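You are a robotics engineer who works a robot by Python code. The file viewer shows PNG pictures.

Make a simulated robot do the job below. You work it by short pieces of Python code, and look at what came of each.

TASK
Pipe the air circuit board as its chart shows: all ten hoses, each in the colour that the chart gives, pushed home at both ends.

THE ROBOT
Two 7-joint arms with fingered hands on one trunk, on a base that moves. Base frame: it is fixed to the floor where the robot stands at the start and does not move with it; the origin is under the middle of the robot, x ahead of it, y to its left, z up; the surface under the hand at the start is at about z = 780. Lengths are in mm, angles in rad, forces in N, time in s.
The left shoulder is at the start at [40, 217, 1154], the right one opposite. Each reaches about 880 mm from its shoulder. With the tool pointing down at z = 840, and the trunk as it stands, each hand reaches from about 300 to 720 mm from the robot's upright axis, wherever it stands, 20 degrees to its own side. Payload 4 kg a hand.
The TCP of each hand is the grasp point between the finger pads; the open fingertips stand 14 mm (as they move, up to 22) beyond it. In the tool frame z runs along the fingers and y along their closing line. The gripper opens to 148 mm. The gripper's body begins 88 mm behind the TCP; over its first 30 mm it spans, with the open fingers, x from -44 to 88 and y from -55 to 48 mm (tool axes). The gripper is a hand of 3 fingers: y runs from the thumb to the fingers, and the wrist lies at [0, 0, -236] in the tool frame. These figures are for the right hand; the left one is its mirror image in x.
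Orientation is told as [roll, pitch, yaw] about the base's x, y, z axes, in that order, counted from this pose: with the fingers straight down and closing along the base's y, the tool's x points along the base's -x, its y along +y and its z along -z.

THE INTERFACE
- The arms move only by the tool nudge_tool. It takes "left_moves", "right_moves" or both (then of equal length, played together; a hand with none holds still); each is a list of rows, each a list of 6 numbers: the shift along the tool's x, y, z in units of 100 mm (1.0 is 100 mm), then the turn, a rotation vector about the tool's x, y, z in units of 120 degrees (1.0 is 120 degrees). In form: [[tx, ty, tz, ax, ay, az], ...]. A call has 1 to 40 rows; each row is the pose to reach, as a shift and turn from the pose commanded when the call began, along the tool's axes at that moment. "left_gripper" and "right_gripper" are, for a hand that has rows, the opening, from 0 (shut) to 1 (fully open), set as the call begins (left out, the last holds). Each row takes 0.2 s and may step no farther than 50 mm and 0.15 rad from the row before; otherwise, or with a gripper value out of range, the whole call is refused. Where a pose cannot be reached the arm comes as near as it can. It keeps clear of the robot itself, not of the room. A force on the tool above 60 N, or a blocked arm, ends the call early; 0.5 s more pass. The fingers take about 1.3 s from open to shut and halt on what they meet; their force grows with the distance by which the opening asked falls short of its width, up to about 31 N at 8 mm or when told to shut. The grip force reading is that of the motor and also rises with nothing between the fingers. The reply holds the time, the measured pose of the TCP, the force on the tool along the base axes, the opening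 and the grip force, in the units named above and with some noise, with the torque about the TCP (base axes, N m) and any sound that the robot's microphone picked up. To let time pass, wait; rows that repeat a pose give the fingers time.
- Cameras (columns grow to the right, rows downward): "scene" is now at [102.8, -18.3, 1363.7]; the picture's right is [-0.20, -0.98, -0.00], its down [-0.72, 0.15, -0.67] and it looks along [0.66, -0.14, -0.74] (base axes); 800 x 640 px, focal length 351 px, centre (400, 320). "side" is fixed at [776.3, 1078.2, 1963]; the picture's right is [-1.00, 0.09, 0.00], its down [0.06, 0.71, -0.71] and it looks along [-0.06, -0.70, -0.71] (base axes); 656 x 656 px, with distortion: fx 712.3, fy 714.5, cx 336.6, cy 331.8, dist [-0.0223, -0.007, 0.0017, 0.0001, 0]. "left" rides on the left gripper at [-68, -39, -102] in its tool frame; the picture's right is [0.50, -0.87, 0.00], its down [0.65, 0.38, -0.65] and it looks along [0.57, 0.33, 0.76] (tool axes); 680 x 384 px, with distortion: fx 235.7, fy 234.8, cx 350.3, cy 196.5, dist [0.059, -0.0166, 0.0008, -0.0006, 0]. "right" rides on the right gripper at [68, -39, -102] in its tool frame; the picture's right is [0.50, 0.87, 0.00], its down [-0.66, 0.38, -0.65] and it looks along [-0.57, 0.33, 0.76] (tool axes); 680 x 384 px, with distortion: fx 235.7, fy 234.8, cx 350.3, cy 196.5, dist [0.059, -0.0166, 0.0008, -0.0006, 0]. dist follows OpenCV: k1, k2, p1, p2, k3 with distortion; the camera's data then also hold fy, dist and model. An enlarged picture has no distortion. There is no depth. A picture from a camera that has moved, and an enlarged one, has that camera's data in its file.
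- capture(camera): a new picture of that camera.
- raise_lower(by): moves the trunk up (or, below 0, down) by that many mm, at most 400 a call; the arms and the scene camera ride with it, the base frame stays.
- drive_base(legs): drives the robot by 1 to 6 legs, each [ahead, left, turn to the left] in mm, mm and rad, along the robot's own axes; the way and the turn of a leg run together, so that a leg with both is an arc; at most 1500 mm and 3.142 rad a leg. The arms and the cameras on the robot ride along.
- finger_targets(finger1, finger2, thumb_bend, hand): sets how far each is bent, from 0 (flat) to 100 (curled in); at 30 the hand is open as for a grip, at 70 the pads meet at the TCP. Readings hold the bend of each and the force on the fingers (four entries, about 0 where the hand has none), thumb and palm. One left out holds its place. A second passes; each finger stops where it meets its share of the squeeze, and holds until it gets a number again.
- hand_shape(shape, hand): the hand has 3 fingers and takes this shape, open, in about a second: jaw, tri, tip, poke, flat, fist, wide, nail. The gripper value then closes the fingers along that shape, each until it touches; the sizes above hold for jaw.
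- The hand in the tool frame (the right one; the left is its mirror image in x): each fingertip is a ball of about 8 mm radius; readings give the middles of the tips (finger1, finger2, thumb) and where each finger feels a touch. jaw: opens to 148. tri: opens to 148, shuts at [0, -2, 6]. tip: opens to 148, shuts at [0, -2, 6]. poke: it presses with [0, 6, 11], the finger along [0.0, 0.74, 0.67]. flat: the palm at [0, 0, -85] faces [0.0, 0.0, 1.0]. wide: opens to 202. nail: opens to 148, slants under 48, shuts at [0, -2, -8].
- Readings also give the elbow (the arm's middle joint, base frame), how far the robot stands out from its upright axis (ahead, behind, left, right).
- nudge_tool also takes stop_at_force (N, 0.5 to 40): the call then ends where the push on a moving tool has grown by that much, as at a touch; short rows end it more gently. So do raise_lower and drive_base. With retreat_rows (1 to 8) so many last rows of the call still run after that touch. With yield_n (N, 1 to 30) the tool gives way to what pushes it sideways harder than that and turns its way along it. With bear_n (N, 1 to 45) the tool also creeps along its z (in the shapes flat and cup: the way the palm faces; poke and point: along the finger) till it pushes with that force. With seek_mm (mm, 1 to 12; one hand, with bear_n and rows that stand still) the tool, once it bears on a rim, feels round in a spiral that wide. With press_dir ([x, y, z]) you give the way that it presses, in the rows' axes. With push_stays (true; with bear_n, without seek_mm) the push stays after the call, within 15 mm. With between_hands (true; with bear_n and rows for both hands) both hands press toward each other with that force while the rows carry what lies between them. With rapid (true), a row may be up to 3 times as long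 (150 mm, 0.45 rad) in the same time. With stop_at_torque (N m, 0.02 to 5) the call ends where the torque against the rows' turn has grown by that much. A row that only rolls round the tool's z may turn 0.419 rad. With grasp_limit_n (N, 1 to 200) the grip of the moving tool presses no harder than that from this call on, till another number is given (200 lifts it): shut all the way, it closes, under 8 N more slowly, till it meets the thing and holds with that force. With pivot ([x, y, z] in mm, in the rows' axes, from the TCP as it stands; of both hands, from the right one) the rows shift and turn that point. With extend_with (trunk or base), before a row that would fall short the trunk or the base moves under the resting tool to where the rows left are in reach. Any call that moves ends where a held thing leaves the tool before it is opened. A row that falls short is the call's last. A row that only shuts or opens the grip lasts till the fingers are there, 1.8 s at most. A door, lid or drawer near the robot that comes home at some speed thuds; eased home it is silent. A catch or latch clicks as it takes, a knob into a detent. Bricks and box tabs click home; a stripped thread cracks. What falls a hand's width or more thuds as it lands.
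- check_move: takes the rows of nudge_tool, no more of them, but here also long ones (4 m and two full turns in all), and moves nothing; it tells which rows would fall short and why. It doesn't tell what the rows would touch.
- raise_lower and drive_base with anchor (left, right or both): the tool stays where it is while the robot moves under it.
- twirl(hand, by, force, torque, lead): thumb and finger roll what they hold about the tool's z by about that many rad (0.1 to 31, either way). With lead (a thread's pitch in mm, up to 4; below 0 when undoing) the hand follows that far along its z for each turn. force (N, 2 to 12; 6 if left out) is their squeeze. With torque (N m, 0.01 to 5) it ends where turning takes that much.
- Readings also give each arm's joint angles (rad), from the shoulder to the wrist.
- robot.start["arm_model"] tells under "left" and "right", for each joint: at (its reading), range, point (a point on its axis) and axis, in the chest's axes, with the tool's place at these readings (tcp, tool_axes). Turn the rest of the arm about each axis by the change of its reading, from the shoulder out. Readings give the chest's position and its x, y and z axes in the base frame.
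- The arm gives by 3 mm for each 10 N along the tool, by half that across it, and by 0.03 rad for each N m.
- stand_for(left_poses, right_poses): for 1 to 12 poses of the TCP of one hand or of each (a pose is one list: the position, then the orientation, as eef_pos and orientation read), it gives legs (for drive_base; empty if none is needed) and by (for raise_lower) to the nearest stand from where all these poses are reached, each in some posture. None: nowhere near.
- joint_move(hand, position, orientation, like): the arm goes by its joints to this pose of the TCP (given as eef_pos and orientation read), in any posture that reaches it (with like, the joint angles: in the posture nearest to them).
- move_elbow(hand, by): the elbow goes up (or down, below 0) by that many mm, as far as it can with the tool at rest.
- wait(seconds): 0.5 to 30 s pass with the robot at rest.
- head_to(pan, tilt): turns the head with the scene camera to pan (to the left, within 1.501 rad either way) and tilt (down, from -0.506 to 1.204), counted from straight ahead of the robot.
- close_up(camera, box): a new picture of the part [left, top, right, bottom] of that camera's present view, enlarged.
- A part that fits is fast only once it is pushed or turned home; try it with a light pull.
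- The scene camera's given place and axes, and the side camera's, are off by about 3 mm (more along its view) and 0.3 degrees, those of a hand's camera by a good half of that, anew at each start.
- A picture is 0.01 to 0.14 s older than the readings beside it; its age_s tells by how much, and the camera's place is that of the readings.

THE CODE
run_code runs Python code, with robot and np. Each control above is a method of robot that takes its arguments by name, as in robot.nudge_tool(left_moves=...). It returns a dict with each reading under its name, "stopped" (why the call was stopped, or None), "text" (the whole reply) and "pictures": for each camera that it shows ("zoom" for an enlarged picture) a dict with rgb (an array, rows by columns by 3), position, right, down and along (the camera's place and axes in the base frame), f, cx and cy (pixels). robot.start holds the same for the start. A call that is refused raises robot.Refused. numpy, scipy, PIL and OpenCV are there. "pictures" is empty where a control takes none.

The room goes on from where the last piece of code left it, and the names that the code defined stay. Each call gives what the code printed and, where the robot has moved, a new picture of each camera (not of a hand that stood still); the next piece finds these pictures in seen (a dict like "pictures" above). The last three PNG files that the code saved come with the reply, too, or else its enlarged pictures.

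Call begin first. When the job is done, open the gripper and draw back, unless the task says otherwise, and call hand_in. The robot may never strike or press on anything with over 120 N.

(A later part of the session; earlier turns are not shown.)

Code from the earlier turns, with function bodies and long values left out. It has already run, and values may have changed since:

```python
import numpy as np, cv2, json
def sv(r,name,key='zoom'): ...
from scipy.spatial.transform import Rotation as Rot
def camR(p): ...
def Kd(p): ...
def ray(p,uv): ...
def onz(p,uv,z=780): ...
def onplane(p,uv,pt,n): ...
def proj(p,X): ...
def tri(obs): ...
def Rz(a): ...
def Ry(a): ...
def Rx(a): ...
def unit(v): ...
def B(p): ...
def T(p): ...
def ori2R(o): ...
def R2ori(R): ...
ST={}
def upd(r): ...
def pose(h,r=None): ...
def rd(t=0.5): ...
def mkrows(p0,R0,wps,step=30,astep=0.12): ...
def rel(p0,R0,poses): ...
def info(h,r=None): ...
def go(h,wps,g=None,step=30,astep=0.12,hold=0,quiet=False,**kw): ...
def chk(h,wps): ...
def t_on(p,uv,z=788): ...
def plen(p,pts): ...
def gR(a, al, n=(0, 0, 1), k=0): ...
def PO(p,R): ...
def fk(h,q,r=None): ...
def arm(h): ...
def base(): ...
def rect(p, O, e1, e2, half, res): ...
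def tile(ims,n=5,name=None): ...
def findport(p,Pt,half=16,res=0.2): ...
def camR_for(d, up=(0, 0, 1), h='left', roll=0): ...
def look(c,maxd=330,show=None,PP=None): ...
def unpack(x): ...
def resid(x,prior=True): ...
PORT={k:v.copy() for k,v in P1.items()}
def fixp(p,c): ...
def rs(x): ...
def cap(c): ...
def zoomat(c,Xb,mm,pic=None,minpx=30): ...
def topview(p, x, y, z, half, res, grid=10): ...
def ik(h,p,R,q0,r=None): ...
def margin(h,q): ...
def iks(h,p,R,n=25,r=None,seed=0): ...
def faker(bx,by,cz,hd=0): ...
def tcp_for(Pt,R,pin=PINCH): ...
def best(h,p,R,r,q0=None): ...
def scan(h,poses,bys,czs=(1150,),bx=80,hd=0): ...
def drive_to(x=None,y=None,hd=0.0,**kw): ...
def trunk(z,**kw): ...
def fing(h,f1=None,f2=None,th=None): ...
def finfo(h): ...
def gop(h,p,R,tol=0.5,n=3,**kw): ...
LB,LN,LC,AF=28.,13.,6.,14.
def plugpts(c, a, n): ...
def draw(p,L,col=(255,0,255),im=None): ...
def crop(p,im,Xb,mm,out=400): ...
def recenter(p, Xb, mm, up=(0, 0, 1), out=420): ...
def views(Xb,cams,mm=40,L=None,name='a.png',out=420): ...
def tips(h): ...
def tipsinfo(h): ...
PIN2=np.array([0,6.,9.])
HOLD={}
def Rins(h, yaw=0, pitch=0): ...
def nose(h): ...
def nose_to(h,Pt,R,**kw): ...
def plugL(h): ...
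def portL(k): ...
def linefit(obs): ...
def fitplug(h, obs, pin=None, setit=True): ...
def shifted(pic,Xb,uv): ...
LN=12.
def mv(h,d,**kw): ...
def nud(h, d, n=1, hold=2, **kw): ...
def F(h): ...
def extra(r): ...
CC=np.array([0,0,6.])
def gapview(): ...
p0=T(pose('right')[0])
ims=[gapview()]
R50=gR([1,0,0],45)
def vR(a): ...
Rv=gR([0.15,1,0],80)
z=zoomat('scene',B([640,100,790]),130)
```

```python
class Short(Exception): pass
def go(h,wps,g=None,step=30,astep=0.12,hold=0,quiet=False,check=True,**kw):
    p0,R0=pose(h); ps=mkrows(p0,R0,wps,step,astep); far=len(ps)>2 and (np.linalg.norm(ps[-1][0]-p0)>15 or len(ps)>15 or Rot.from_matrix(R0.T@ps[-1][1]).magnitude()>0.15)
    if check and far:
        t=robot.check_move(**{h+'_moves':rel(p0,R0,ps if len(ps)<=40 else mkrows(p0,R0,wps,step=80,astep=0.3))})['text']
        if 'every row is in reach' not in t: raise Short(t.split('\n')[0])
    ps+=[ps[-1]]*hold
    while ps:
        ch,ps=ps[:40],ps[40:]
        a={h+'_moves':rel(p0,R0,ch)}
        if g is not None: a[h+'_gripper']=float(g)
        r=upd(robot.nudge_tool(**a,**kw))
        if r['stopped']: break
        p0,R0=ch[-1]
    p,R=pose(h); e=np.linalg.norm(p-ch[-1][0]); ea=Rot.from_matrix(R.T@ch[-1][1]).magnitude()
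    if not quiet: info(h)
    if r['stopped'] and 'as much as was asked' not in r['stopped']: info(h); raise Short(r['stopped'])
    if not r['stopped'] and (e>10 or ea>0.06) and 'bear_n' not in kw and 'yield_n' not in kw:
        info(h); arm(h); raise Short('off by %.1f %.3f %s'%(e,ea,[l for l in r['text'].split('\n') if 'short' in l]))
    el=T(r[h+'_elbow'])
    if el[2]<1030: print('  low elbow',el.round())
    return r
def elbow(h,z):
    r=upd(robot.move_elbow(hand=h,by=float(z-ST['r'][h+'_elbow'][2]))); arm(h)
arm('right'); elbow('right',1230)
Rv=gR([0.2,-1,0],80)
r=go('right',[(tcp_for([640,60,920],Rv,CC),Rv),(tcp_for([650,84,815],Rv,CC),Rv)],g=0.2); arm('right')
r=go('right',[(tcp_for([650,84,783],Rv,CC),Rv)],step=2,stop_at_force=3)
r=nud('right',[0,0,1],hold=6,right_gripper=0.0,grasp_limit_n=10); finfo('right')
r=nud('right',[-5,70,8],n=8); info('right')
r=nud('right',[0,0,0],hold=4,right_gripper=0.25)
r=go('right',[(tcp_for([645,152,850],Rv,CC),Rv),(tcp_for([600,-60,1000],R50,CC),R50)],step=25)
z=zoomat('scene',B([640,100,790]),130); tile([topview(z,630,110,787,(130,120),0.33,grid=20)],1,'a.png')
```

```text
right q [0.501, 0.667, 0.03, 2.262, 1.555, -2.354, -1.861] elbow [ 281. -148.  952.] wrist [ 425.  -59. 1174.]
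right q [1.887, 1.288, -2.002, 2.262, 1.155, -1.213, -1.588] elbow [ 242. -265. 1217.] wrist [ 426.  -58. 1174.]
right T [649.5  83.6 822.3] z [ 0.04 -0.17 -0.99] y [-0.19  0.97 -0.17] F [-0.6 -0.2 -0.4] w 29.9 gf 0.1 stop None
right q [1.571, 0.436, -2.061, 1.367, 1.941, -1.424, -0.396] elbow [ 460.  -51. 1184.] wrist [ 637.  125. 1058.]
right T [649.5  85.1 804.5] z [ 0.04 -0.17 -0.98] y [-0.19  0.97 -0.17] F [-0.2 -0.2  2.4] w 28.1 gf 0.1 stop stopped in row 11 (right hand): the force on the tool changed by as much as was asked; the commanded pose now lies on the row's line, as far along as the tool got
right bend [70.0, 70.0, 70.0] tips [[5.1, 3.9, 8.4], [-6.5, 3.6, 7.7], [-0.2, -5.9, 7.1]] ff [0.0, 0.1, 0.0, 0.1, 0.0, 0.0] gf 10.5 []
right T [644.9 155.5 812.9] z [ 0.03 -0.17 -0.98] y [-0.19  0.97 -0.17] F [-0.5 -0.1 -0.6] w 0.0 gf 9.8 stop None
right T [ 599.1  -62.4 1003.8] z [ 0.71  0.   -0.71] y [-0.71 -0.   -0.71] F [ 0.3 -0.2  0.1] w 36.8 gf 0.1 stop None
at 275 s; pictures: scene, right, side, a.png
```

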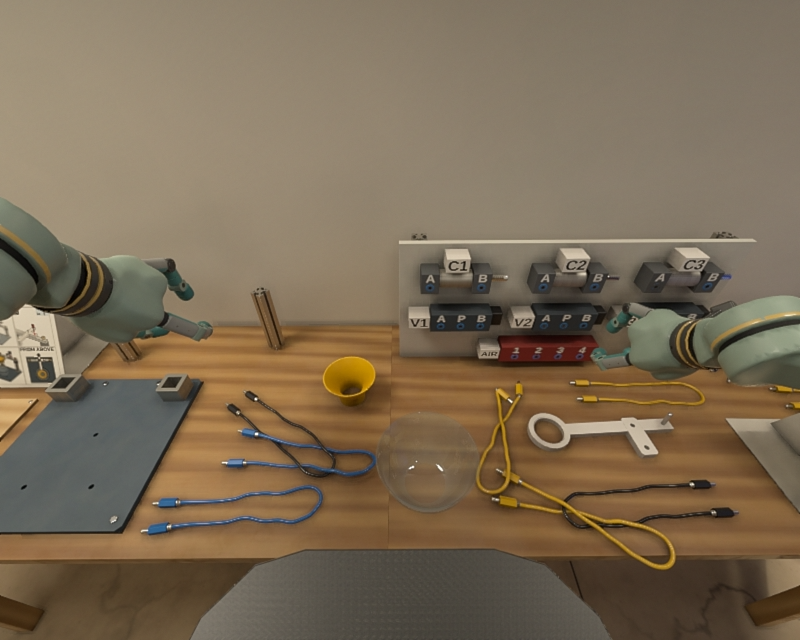

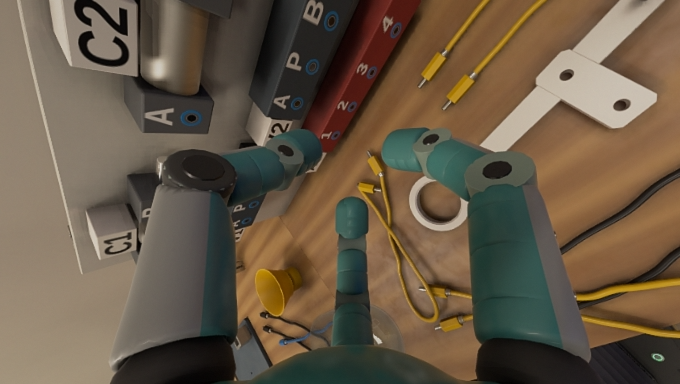

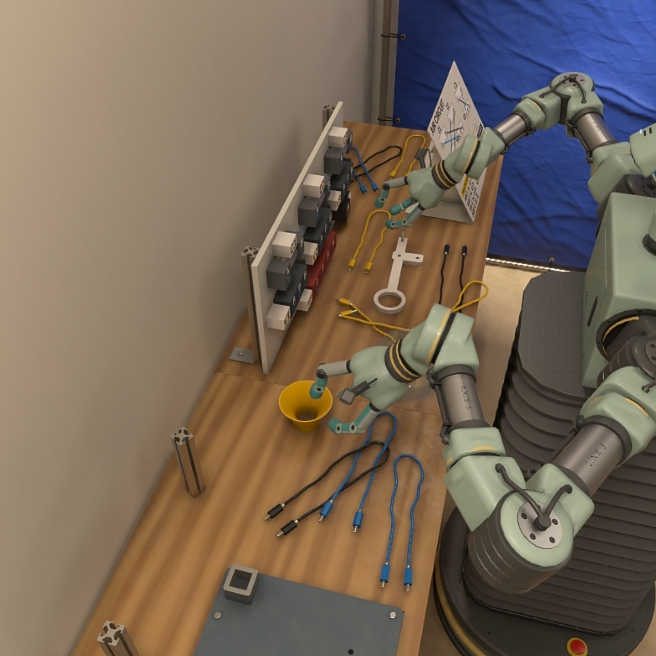

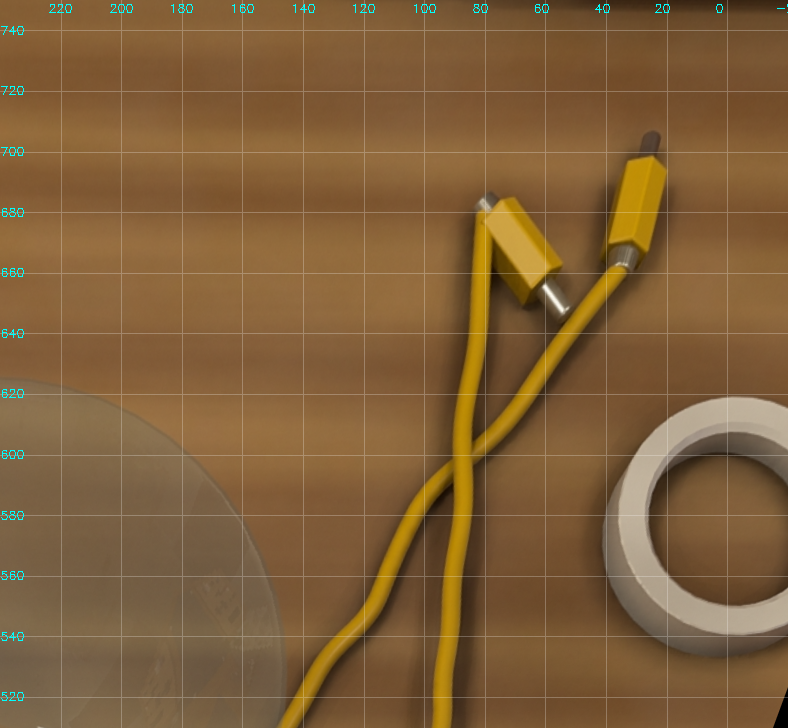

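```python
Rv=gR([0.6,-0.8,0],88)
r=go('right',[(tcp_for([650,60,920],Rv,CC),Rv),(tcp_for([668,70,812],Rv,CC),Rv)],g=0.24); gop('right',tcp_for([668,70,806],Rv,CC),Rv); arm('right')
r=go('right',[(tcp_for([668,70,783],Rv,CC),Rv)],step=2,stop_at_force=3); tipsinfo('right')
r=nud('right',[0,0,1],hold=6,right_gripper=0.0,grasp_limit_n=10); finfo('right')
r=nud('right',[0,0,25],n=4); finfo('right')
p,R=pose('right'); V=views(p,['right','scene'],50)
```

```text
right T [666.8  72.1 818. ] z [ 0.02 -0.03 -1.  ] y [-0.6   0.8  -0.04] F [-0.3  0.5 -0.5] w 36.1 gf 0.0 stop None
right q [1.559, 0.48, -2.075, 1.257, 2.037, -1.274, -1.098] elbow [ 455.  -65. 1177.] wrist [ 658.   79. 1051.]
right T [668.9  72.  795.5] z [ 0.02 -0.02 -1.  ] y [-0.6   0.8  -0.03] F [-1.2  0.2  1.8] w 36.0 gf 0.1 stop stopped in row 11 (right hand): the force on the tool changed by as much as was asked; the commanded pose now lies on the row's line, as far along as the tool got
  tipsT [[643.5, 69.2, 789.0], [679.4, 95.6, 789.1], [684.8, 51.1, 790.6]] touchT [[643.6, 74.2, 780.7], [673.5, 96.8, 779.8], None]
right bend [65.0, 68.0, 64.0] tips [[15.2, 8.7, 4.7], [-9.8, 6.0, 6.8], [0.5, -17.1, 5.4]] ff [0.9, 0.8, 0.1, 0.0, 4.9, 0.0] gf 5.2 [('right_touch', [[14.8, 3.4, 9.2], [-5.4, 1.9, 9.4], [0.0, -11.0, 6.6]])]
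right bend [66.0, 68.0, 65.0] tips [[14.3, 9.0, 4.6], [-9.8, 6.0, 6.8], [0.3, -15.3, 5.2]] ff [0.9, 0.3, 0.0, 0.0, 4.2, 0.1] gf 4.1 [('right_touch', [[15.1, 3.6, 13.1], None, [-1.5, -10.6, 8.9]])]
at 287 s; pictures: scene, right, side, a.png
```

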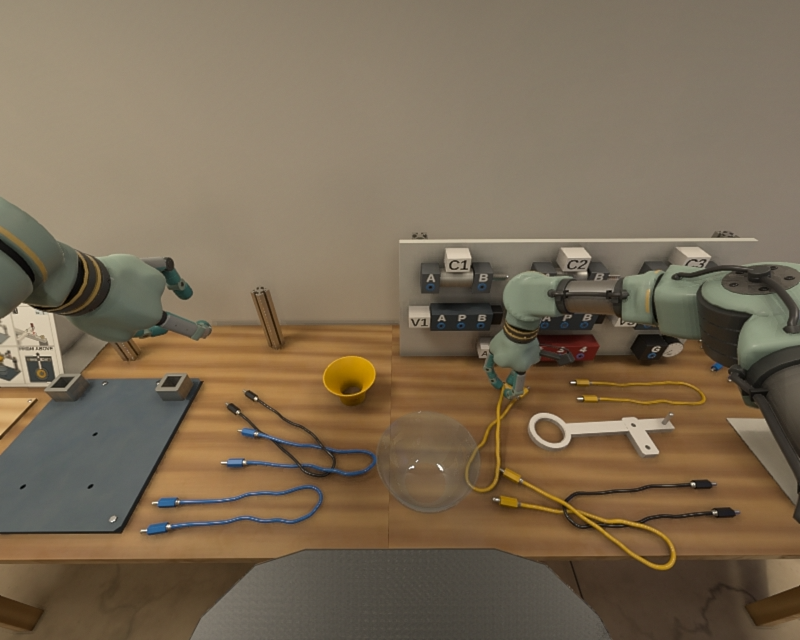

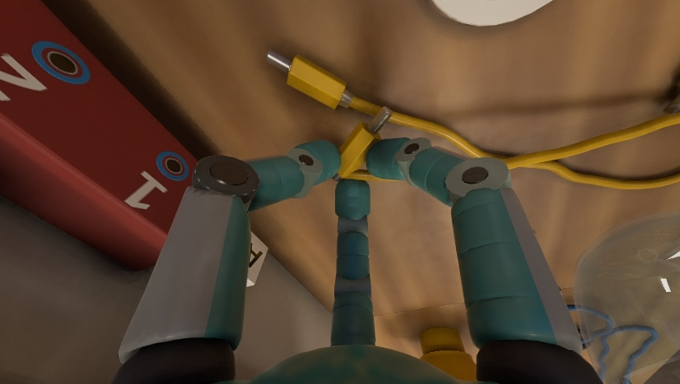

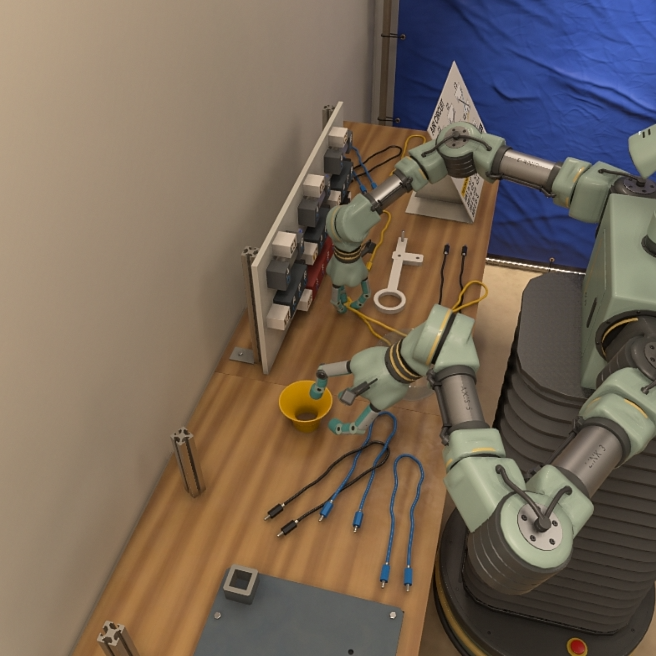

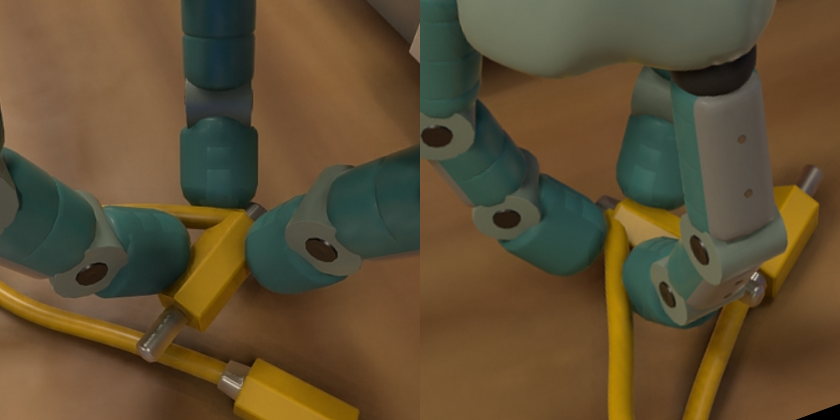

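```python
p,R=pose('right'); R2=Rz(1.35)@R
r=go('right',[(B([640,110,825]),Rz(0.4)@R),(B([635,150,815]),R2)],step=12,astep=0.08); arm('right')
r=go('right',[(B([635,150,792]),R2)],step=2,stop_at_force=2)
r=nud('right',[0,0,0],hold=4,right_gripper=0.28)
r=go('right',[(B([635,150,850]),R2),(tcp_for([600,-60,1000],R50,CC),R50)],step=25); arm('right')
z=zoomat('scene',B([640,100,790]),130); tile([topview(z,630,110,787,(130,120),0.33,grid=20)],1,'a.png')
```

```text
right T [634.9 150.8 814.8] z [ 0.03  0.   -1.  ] y [-0.91 -0.41 -0.03] F [-0.9 -0.6  0. ] w 11.3 gf 4.5 stop None
right q [1.489, 0.435, -1.909, 1.415, 1.913, -1.377, -2.173] elbow [ 459.  -48. 1159.] wrist [ 624.  151. 1055.]
right T [636.1 151.5 814.1] z [ 0.03  0.01 -1.  ] y [-0.91 -0.42 -0.03] F [-0.5  0.6  1.6] w 11.2 gf 5.2 stop stopped in row 4 (right hand): the force on the tool changed by as much as was asked; the commanded pose now lies on the row's line, as far along as the tool got
right T [ 593.3  -59.9 1005. ] z [ 0.71 -0.   -0.71] y [-0.71  0.01 -0.71] F [-0.1 -0.  -0.7] w 42.2 gf 0.1 stop None
right q [1.731, 1.309, -1.824, 2.267, 1.169, -1.264, -1.604] elbow [ 238. -267. 1203.] wrist [ 422.  -59. 1173.]
at 301 s; pictures: scene, right, side, a.png
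```

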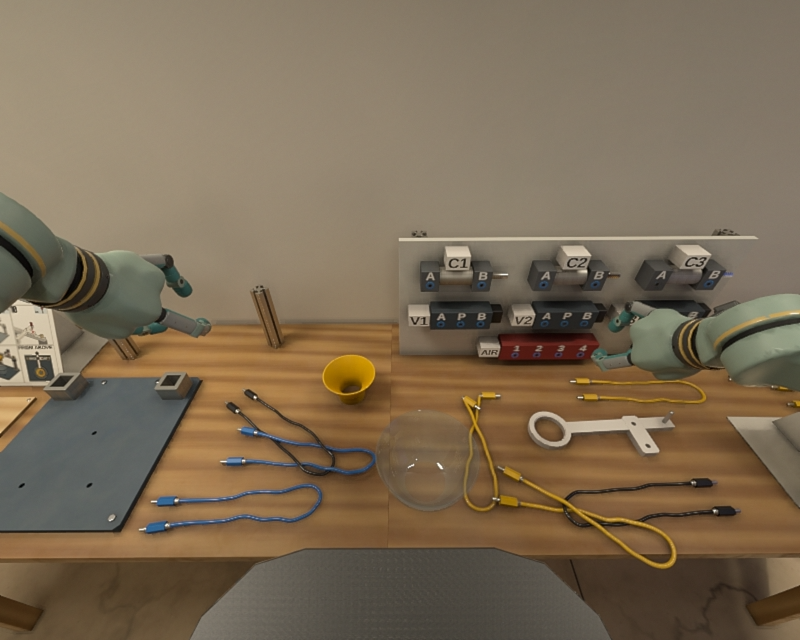

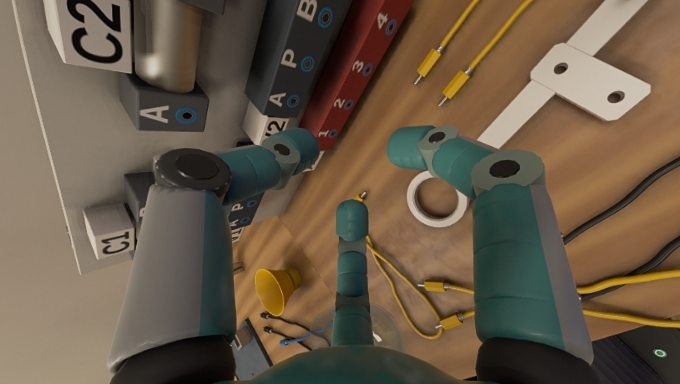

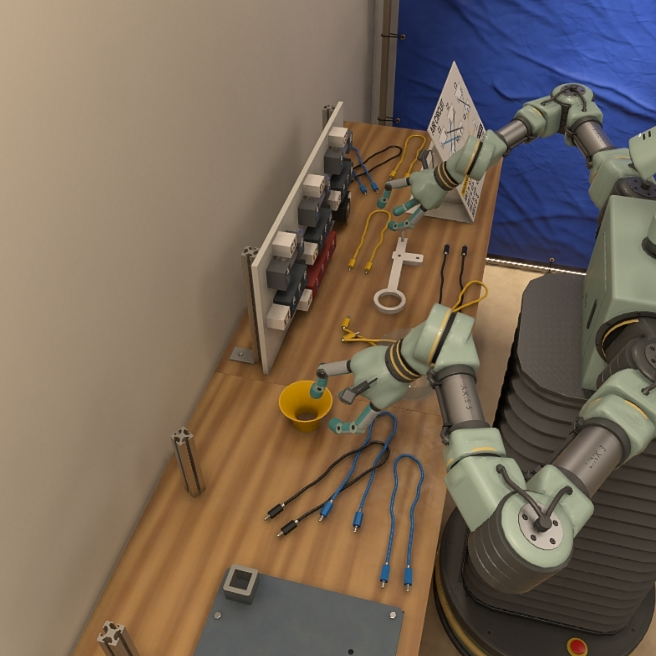

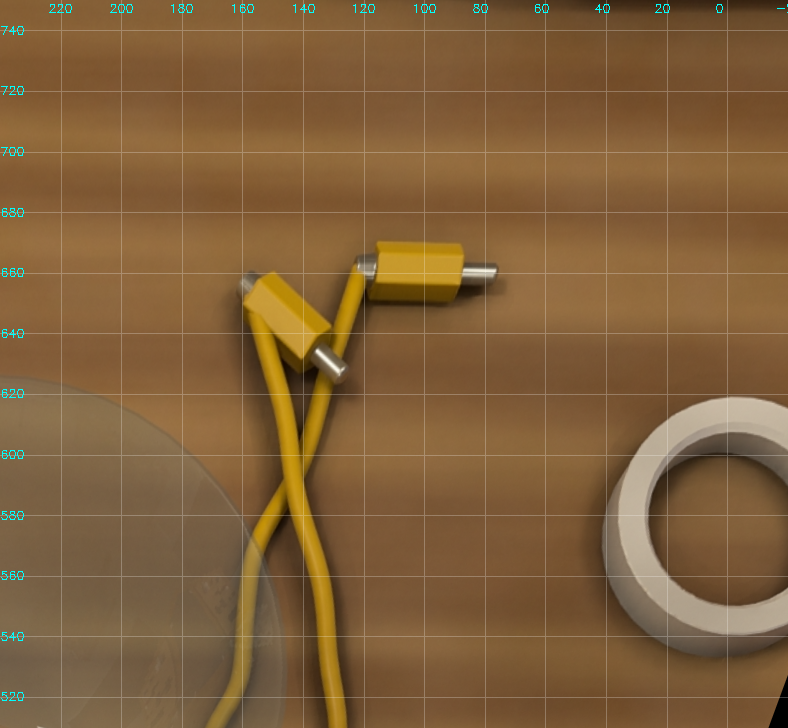

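```python
def pick(h,c,a,al=42,back=5,g=0.18,lim=10,zc=787,via=True,touch=5):
    a=unit([a[0],a[1],0]); R=gR(a,al); P=np.array([c[0],c[1],0])-a*back
    if via: go(h,[(tcp_for(P+[0,0,zc+90],R),R),(tcp_for(P+[0,0,zc+25],R),R)],g=g,quiet=True)
    gop(h,tcp_for(P+[0,0,zc+14],R),R,g=g,tol=0.7,n=2)
    r=go(h,[(tcp_for(P+[0,0,zc-6],R),R)],step=1.5,stop_at_force=touch,quiet=True)
    t=np.array(tips(h)); print('down: tips z',t[:,2].round(1),'F',F(h).round(1))
    if min(t[:2,2])>zc+4.5: raise Short('fingers stopped high')
    r=nud(h,[0,0,0],hold=5,**{h+'_gripper':0.0},grasp_limit_n=lim)
    r=nud(h,[0,0,20],n=5,hold=1); finfo(h)
    if r['stopped']: raise Short(r['stopped'])
    p,R=pose(h); ax=R.T@B(a); HOLD[h]=dict(ax=ax,nose=PIN2+ax*(LN+LB/2+back-2))
pick('right',(660.5,102),(0,-1),al=45)
p,R=pose('right'); V=views(p+R@PIN2,['right','scene'],40)
```

```text
down: tips z [788.6 788.6 811.1] F [ 0.1 -1.3  2.3]
right bend [68.0, 69.0, 70.0] tips [[12.7, 5.7, 5.2], [-9.9, 4.8, 5.5], [-0.4, -2.2, 4.0]] ff [7.4, 9.1, 0.0, 0.0, 0.0, 0.0] gf 9.8 [('right_touch', [[6.9, 7.1, 10.4], [-5.8, 5.1, 8.8], None])]
at 313 s; pictures: scene, right, side, a.png
```

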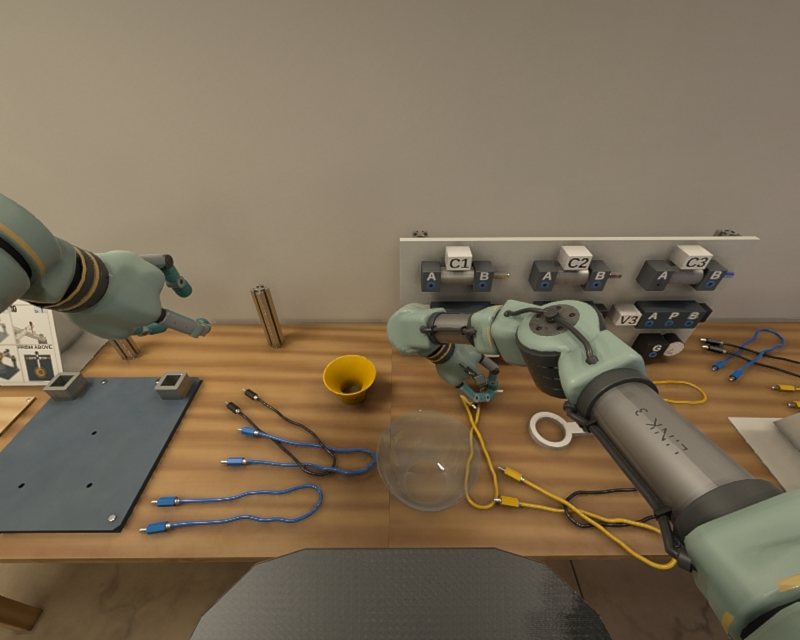

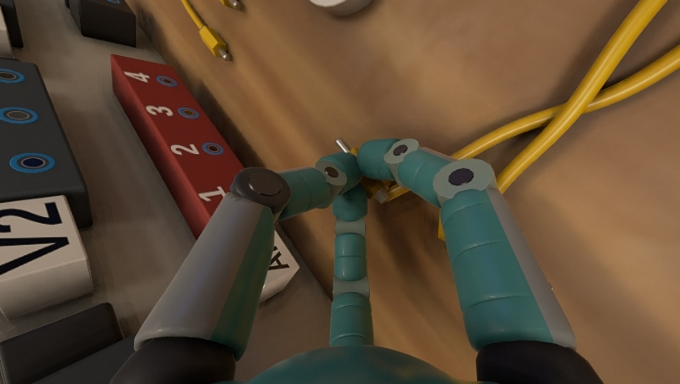

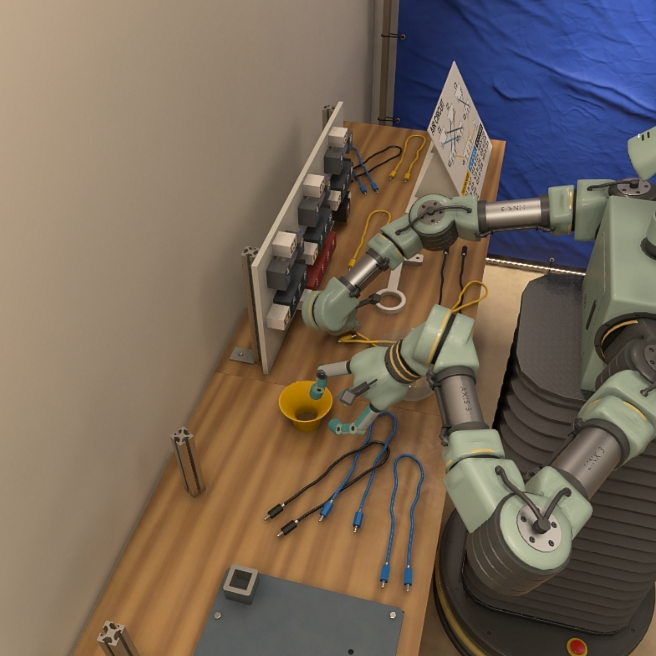

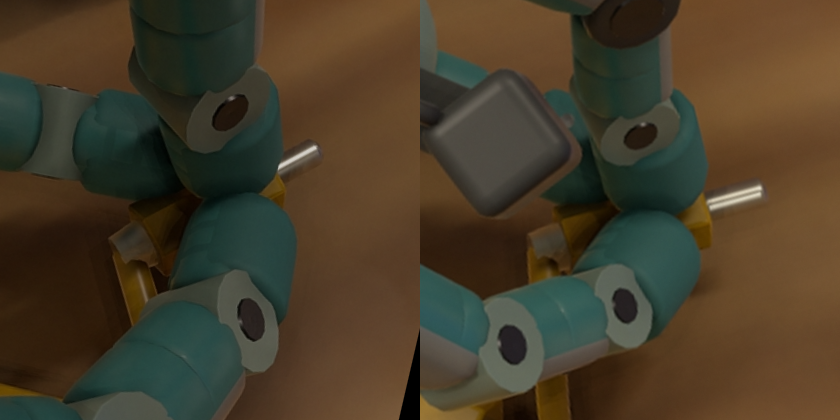

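```python
def ticks(im,step=40):
    im=im.copy(); H,W=im.shape[:2]
    for u in range(step,W,step):
        for v in range(step,H,step): cv2.circle(im,(u,v),1,(0,255,255),-1)
    return im
def pre(h,k,dist=10,cams=None,mm=32,move=True,R=None):
    global V,CURK
    if move:
        R=Rins(h) if R is None else R; nose_to(h,PORT[k]-[dist,0,0],R,step=15,astep=0.08,tol=1.0,n=1)
    rd(); CURK=k
    V=views(B(nose(h)-[18,0,0]),cams or [h,'side'],mm,None,name=None,out=480)
    tile([v['rgb'] for v in V.values()],3,'a.png')
    p,R=pose(h); n=p+R@HOLD[h]['nose']
    for c,v in V.items(): print(c,'pred port',proj(v,B(PORT[k])).round(),'nose',proj(v,n).round(),'crimp',proj(v,n-46*R@HOLD[h]['ax']).round())
Ri=Rins('right')
go('right',[(tcp_for([660,90,850],gR([0.3,-1,0],45),PIN2),gR([0.3,-1,0],45)),(B(PORT['A1']+[-40,0,20])-Ri@HOLD['right']['nose'],Ri)],step=15,astep=0.08)
pre('right','A1',10)
```

```text
right T [677.5  29.4 851.6] z [ 0.71  0.   -0.71] y [-0.71  0.   -0.71] F [ 0.1 -0.2 -0.3] w 3.3 gf 9.7 stop None
right pred port [384. 147.] nose [336. 173.] crimp [ 67. 358.]
side pred port [ 39. 213.] nose [110. 216.] crimp [442. 278.]
at 321 s; pictures: scene, right, side, a.png
```

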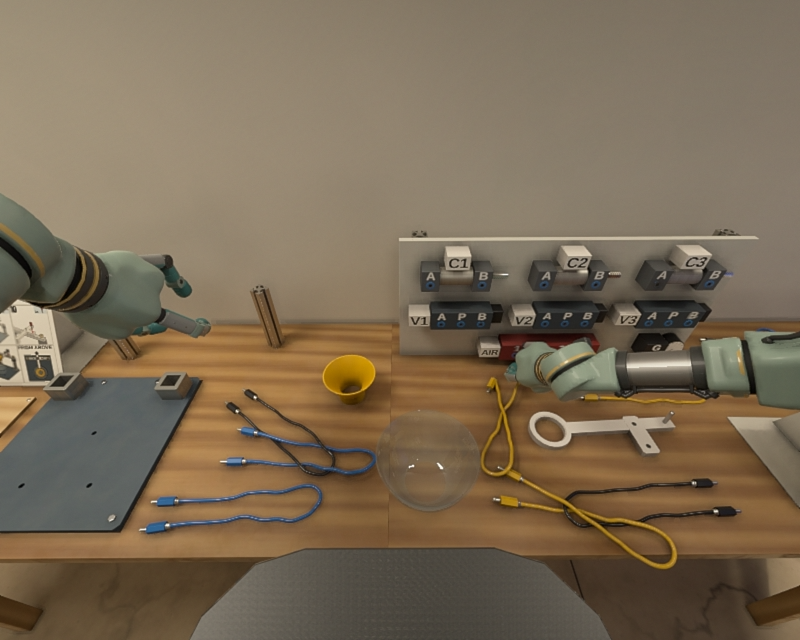

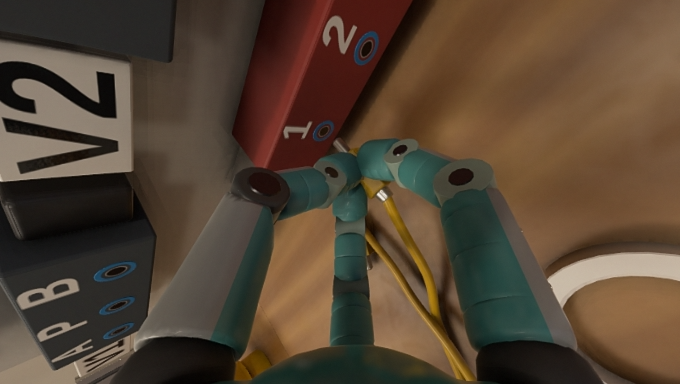

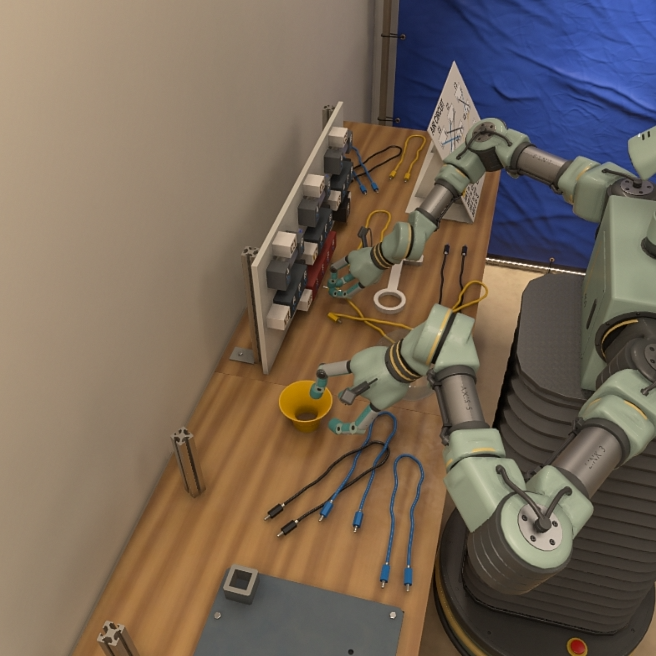

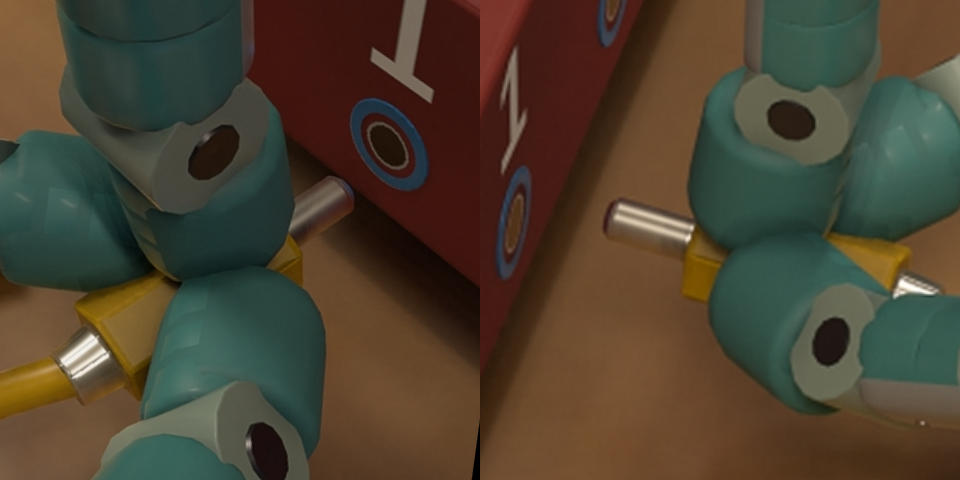

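```python
def aim(h,k,pts,dist=2.5,rot=True,cams=None):
    # pts: {cam: (port_uv or None, [(uv,s),...])}
    global V
    obs=[]
    for c,(pu,ps) in pts.items():
        pic=V[c] if pu is None else shifted(V[c],B(PORT[k]),pu); obs+=[(pic,uv,s) for uv,s in ps]
    fitplug(h,obs,pin=np.array([0,5,9.]))
    R=Rins(h) if rot else pose(h)[1]; print('tool z',T(R[:,2]))
    nose_to(h,PORT[k]-[dist,0,0],R,step=10,astep=0.06,tol=0.8,n=1); rd(); print('nose-port',nose(h)-PORT[k])
    V=views(B(PORT[k]-[6,0,0]),cams or list(pts),16,None,out=480)
aim('right','A1',dict(right=((389,144),[((341,192),0.4),((68,378),46)]),side=((34,222),[((128,218),0.4),((210,238),12)])))
```

```text
shift px [ 4.83 -3.49]
shift px [-4.76  9.22]
nose [  2.66 -12.92  28.39] ax [ 0.06 -0.76  0.65] world [735.78  26.29 824.02] [ 0.99 -0.07  0.08] res 0.78
tool z [ 0.65  0.04 -0.76]
nose-port [-1.58 -0.28 -0.08]
at 323 s; pictures: scene, right, side, a.png
```

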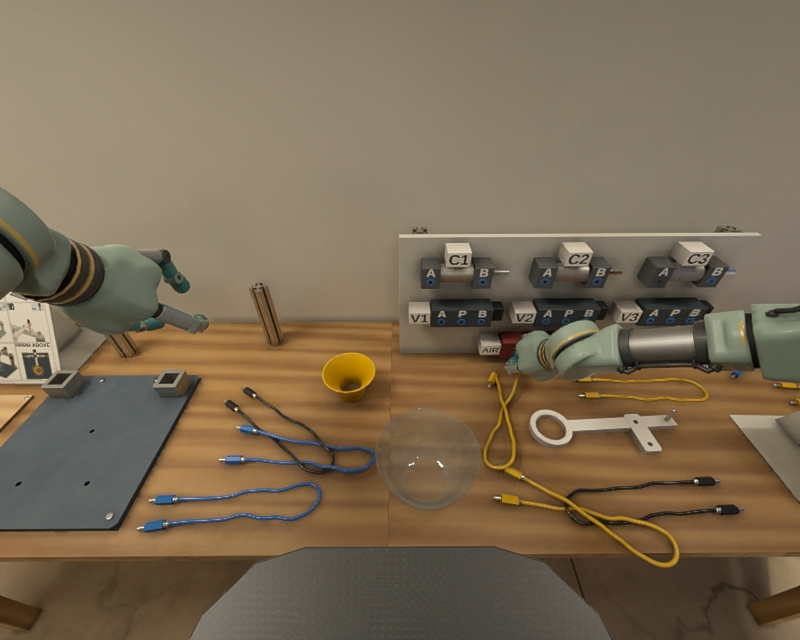

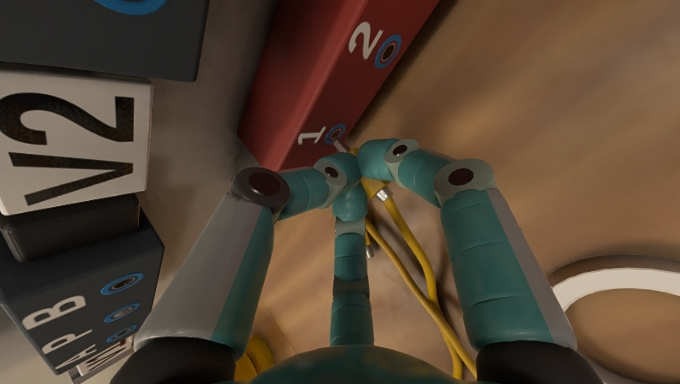

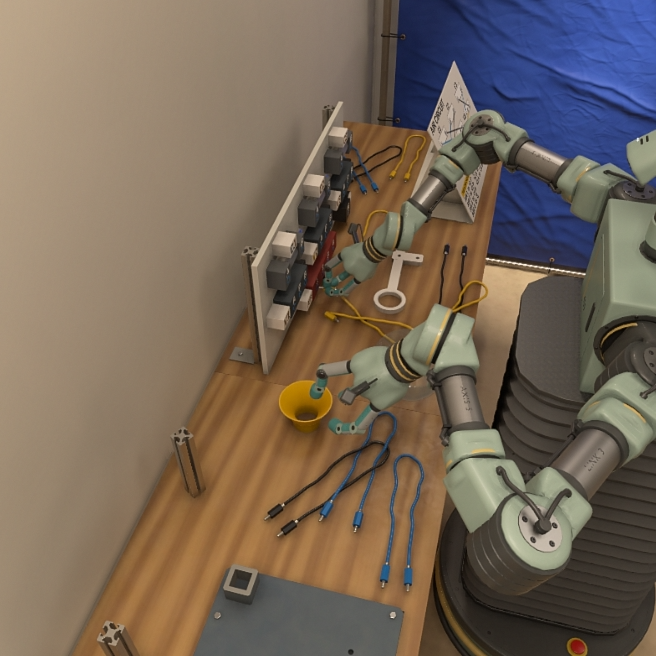

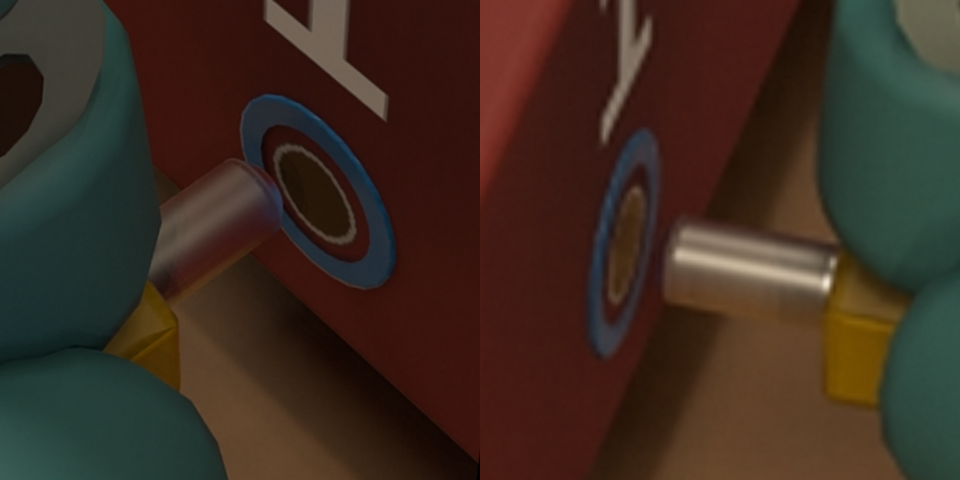

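```python
def offs(k,pts):
    X,e=tri([(shifted(V[c],B(PORT[k]),pu),nu) for c,(pu,nu) in pts.items()]); d=T(X)-PORT[k]+[0.4,0,0]; print('nose-port',d,e); return d
d=offs('A1',dict(right=((316,193),(260,192)),side=((145,243),(191,262))))
r=nud('right',[-1-d[0],-d[1],-d[2]],n=2); ims=[gapview()]
for i in range(5):
    r=nud('right',[2.5,0,0],hold=2); print(i,F('right').round(1),T(r['right_torque']),r['right_finger forces'][:5],r['stopped'],extra(r)); ims.append(gapview())
    if F('right')[0]<-7 or r['stopped']: break
tile(ims,3,'a.png')
```

```text
shift px [ 9.6  -0.21]
shift px [-8.84 19.67]
nose-port [-3.18  1.95  1.02] [0.2, 0.2]
0 [-0.1  0.1 -0.4] [-0.02 -0.03  0.01] [8.7, 10.0, 0.1, 0.0, 0.1] None []
1 [-1.1  0.3 -0.3] [ 0.01 -0.01  0.03] [9.2, 10.5, 0.0, 0.1, 0.0] None []
2 [-3.1  0.3 -0.3] [-0.01  0.06  0.01] [9.1, 10.9, 0.0, 0.1, 0.0] None []
3 [-3.6  0.2 -0. ] [ 0.02  0.06 -0.02] [9.0, 10.7, 0.0, 0.1, 0.1] None []
4 [-5.   0.   0.3] [ 0.03  0.07 -0.02] [9.3, 11.1, 0.0, 0.0, 0.0] None []
at 328 s; pictures: scene, right, side, a.png
```

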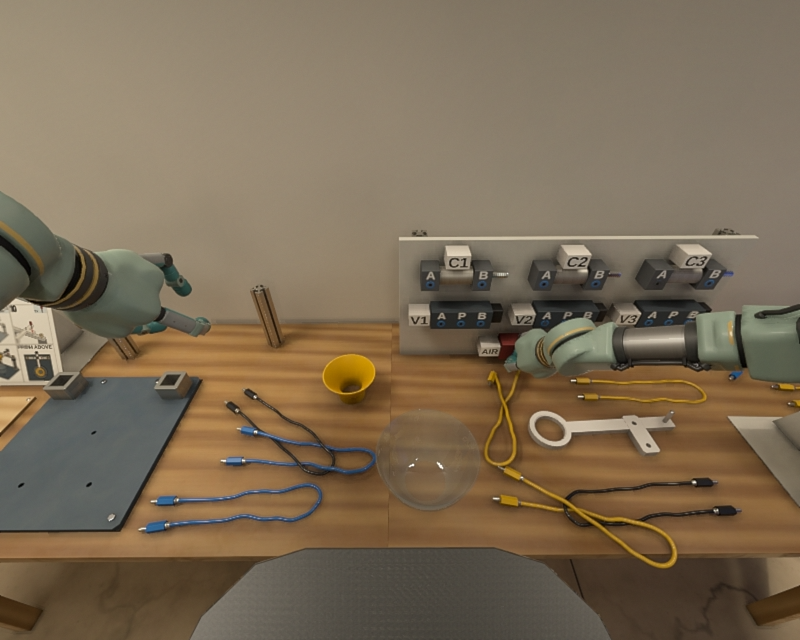

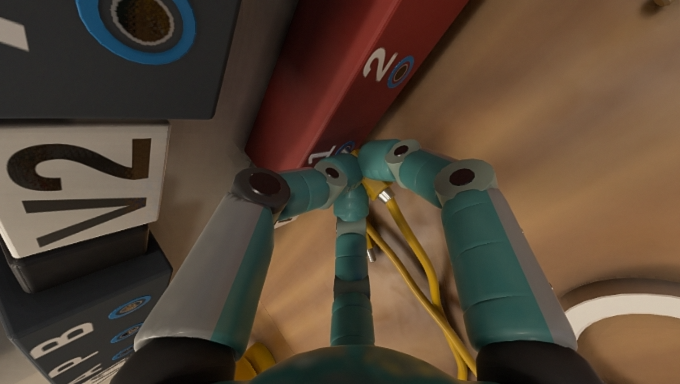

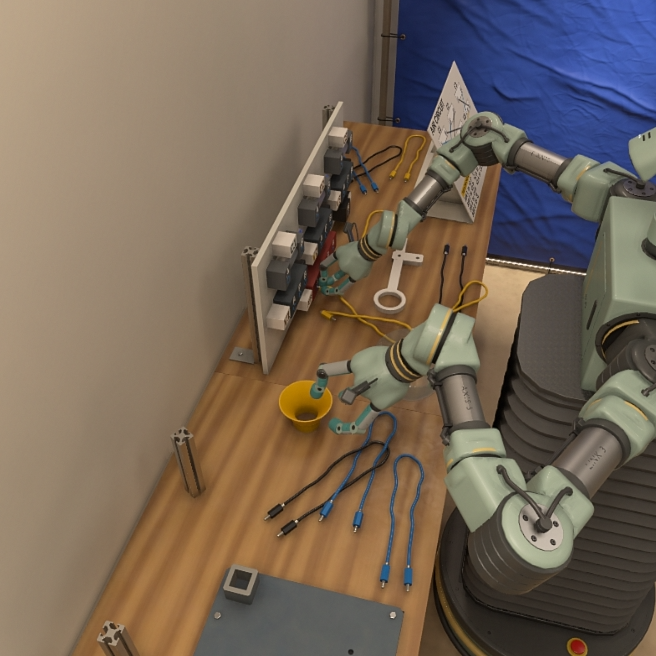

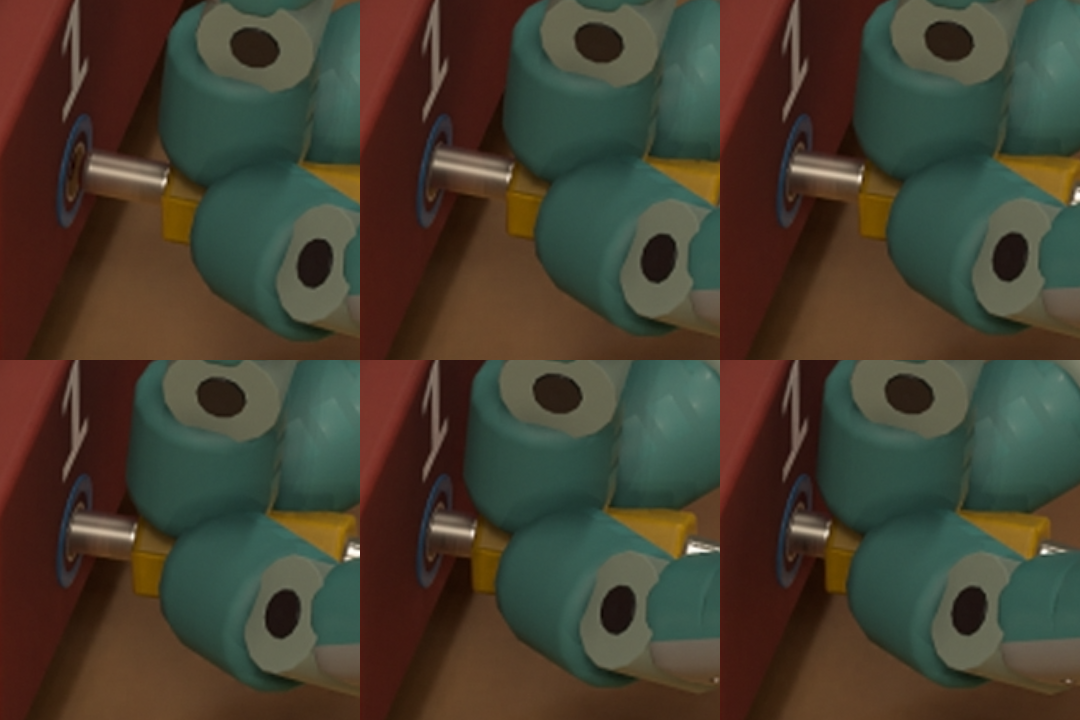

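```python
r=nud('right',[-2.5,0,0],n=1); print(F('right'))
r=fing('right',63,63); finfo('right'); print(F('right'))
r=nud('right',[-3,0,5],n=2,hold=0); print(r['stopped'])
r=nud('right',[-14,0,0],n=3,hold=0); print(r['stopped'],F('right'))
r=nud('right',[-4,0,0],n=2,hold=2,right_gripper=0.17); print(r['stopped'],F('right'))
R20=gR([1,0,0],20)
gop('right',tcp_for(PORT['A1']+[-5-23,0,-1],R20,CC),R20,step=10,astep=0.06); info('right'); arm('right'); rd()
p,R=pose('right'); L=[[p+R@np.array(t)+8*np.cos(a)*e1+8*np.sin(a)*e2 for a in np.linspace(0,6.29,20)] for t in ST['r']['right_fingertips'] for e1,e2 in [(R[:,0],R[:,1])]]
V=views(B(PORT['A1']-[18,0,0]),['right','side'],32,None,out=480)
for c,v in V.items(): print(c,proj(v,B(PORT['A1'])).round(),proj(v,B(PORT['A1']-[39,0,0])).round())
```

```text
[-3.33  0.27  0.12]
right bend [63.0, 63.0, 73.0] tips [[17.6, 9.8, 5.6], [-18.3, 9.6, 6.6], [0.5, 2.4, 1.0]] ff [0.0, 0.0, 0.1, 0.0, 1.8, 0.0] gf 1.3 [('right_touch', [None, None, [4.9, 3.5, 9.7]])]
[-0.02  0.1   1.11]
None
None [-0.89  0.11  0.1 ]
None [ 0.04 -0.09 -0.05]
right T [715.2  28.3 824.3] z [ 0.94  0.   -0.34] y [-0.34  0.   -0.94] F [ 0.3 -0.1  1. ] w 25.1 gf 0.0 stop None
right q [1.115, 0.803, -1.864, 1.721, -0.066, -1.168, -0.822] elbow [ 359. -163. 1060.] wrist [489.  30. 906.]
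right [309. 186.] [141. 317.]
side [111. 216.] [392. 268.]
at 338 s; pictures: scene, right, side, a.png
```

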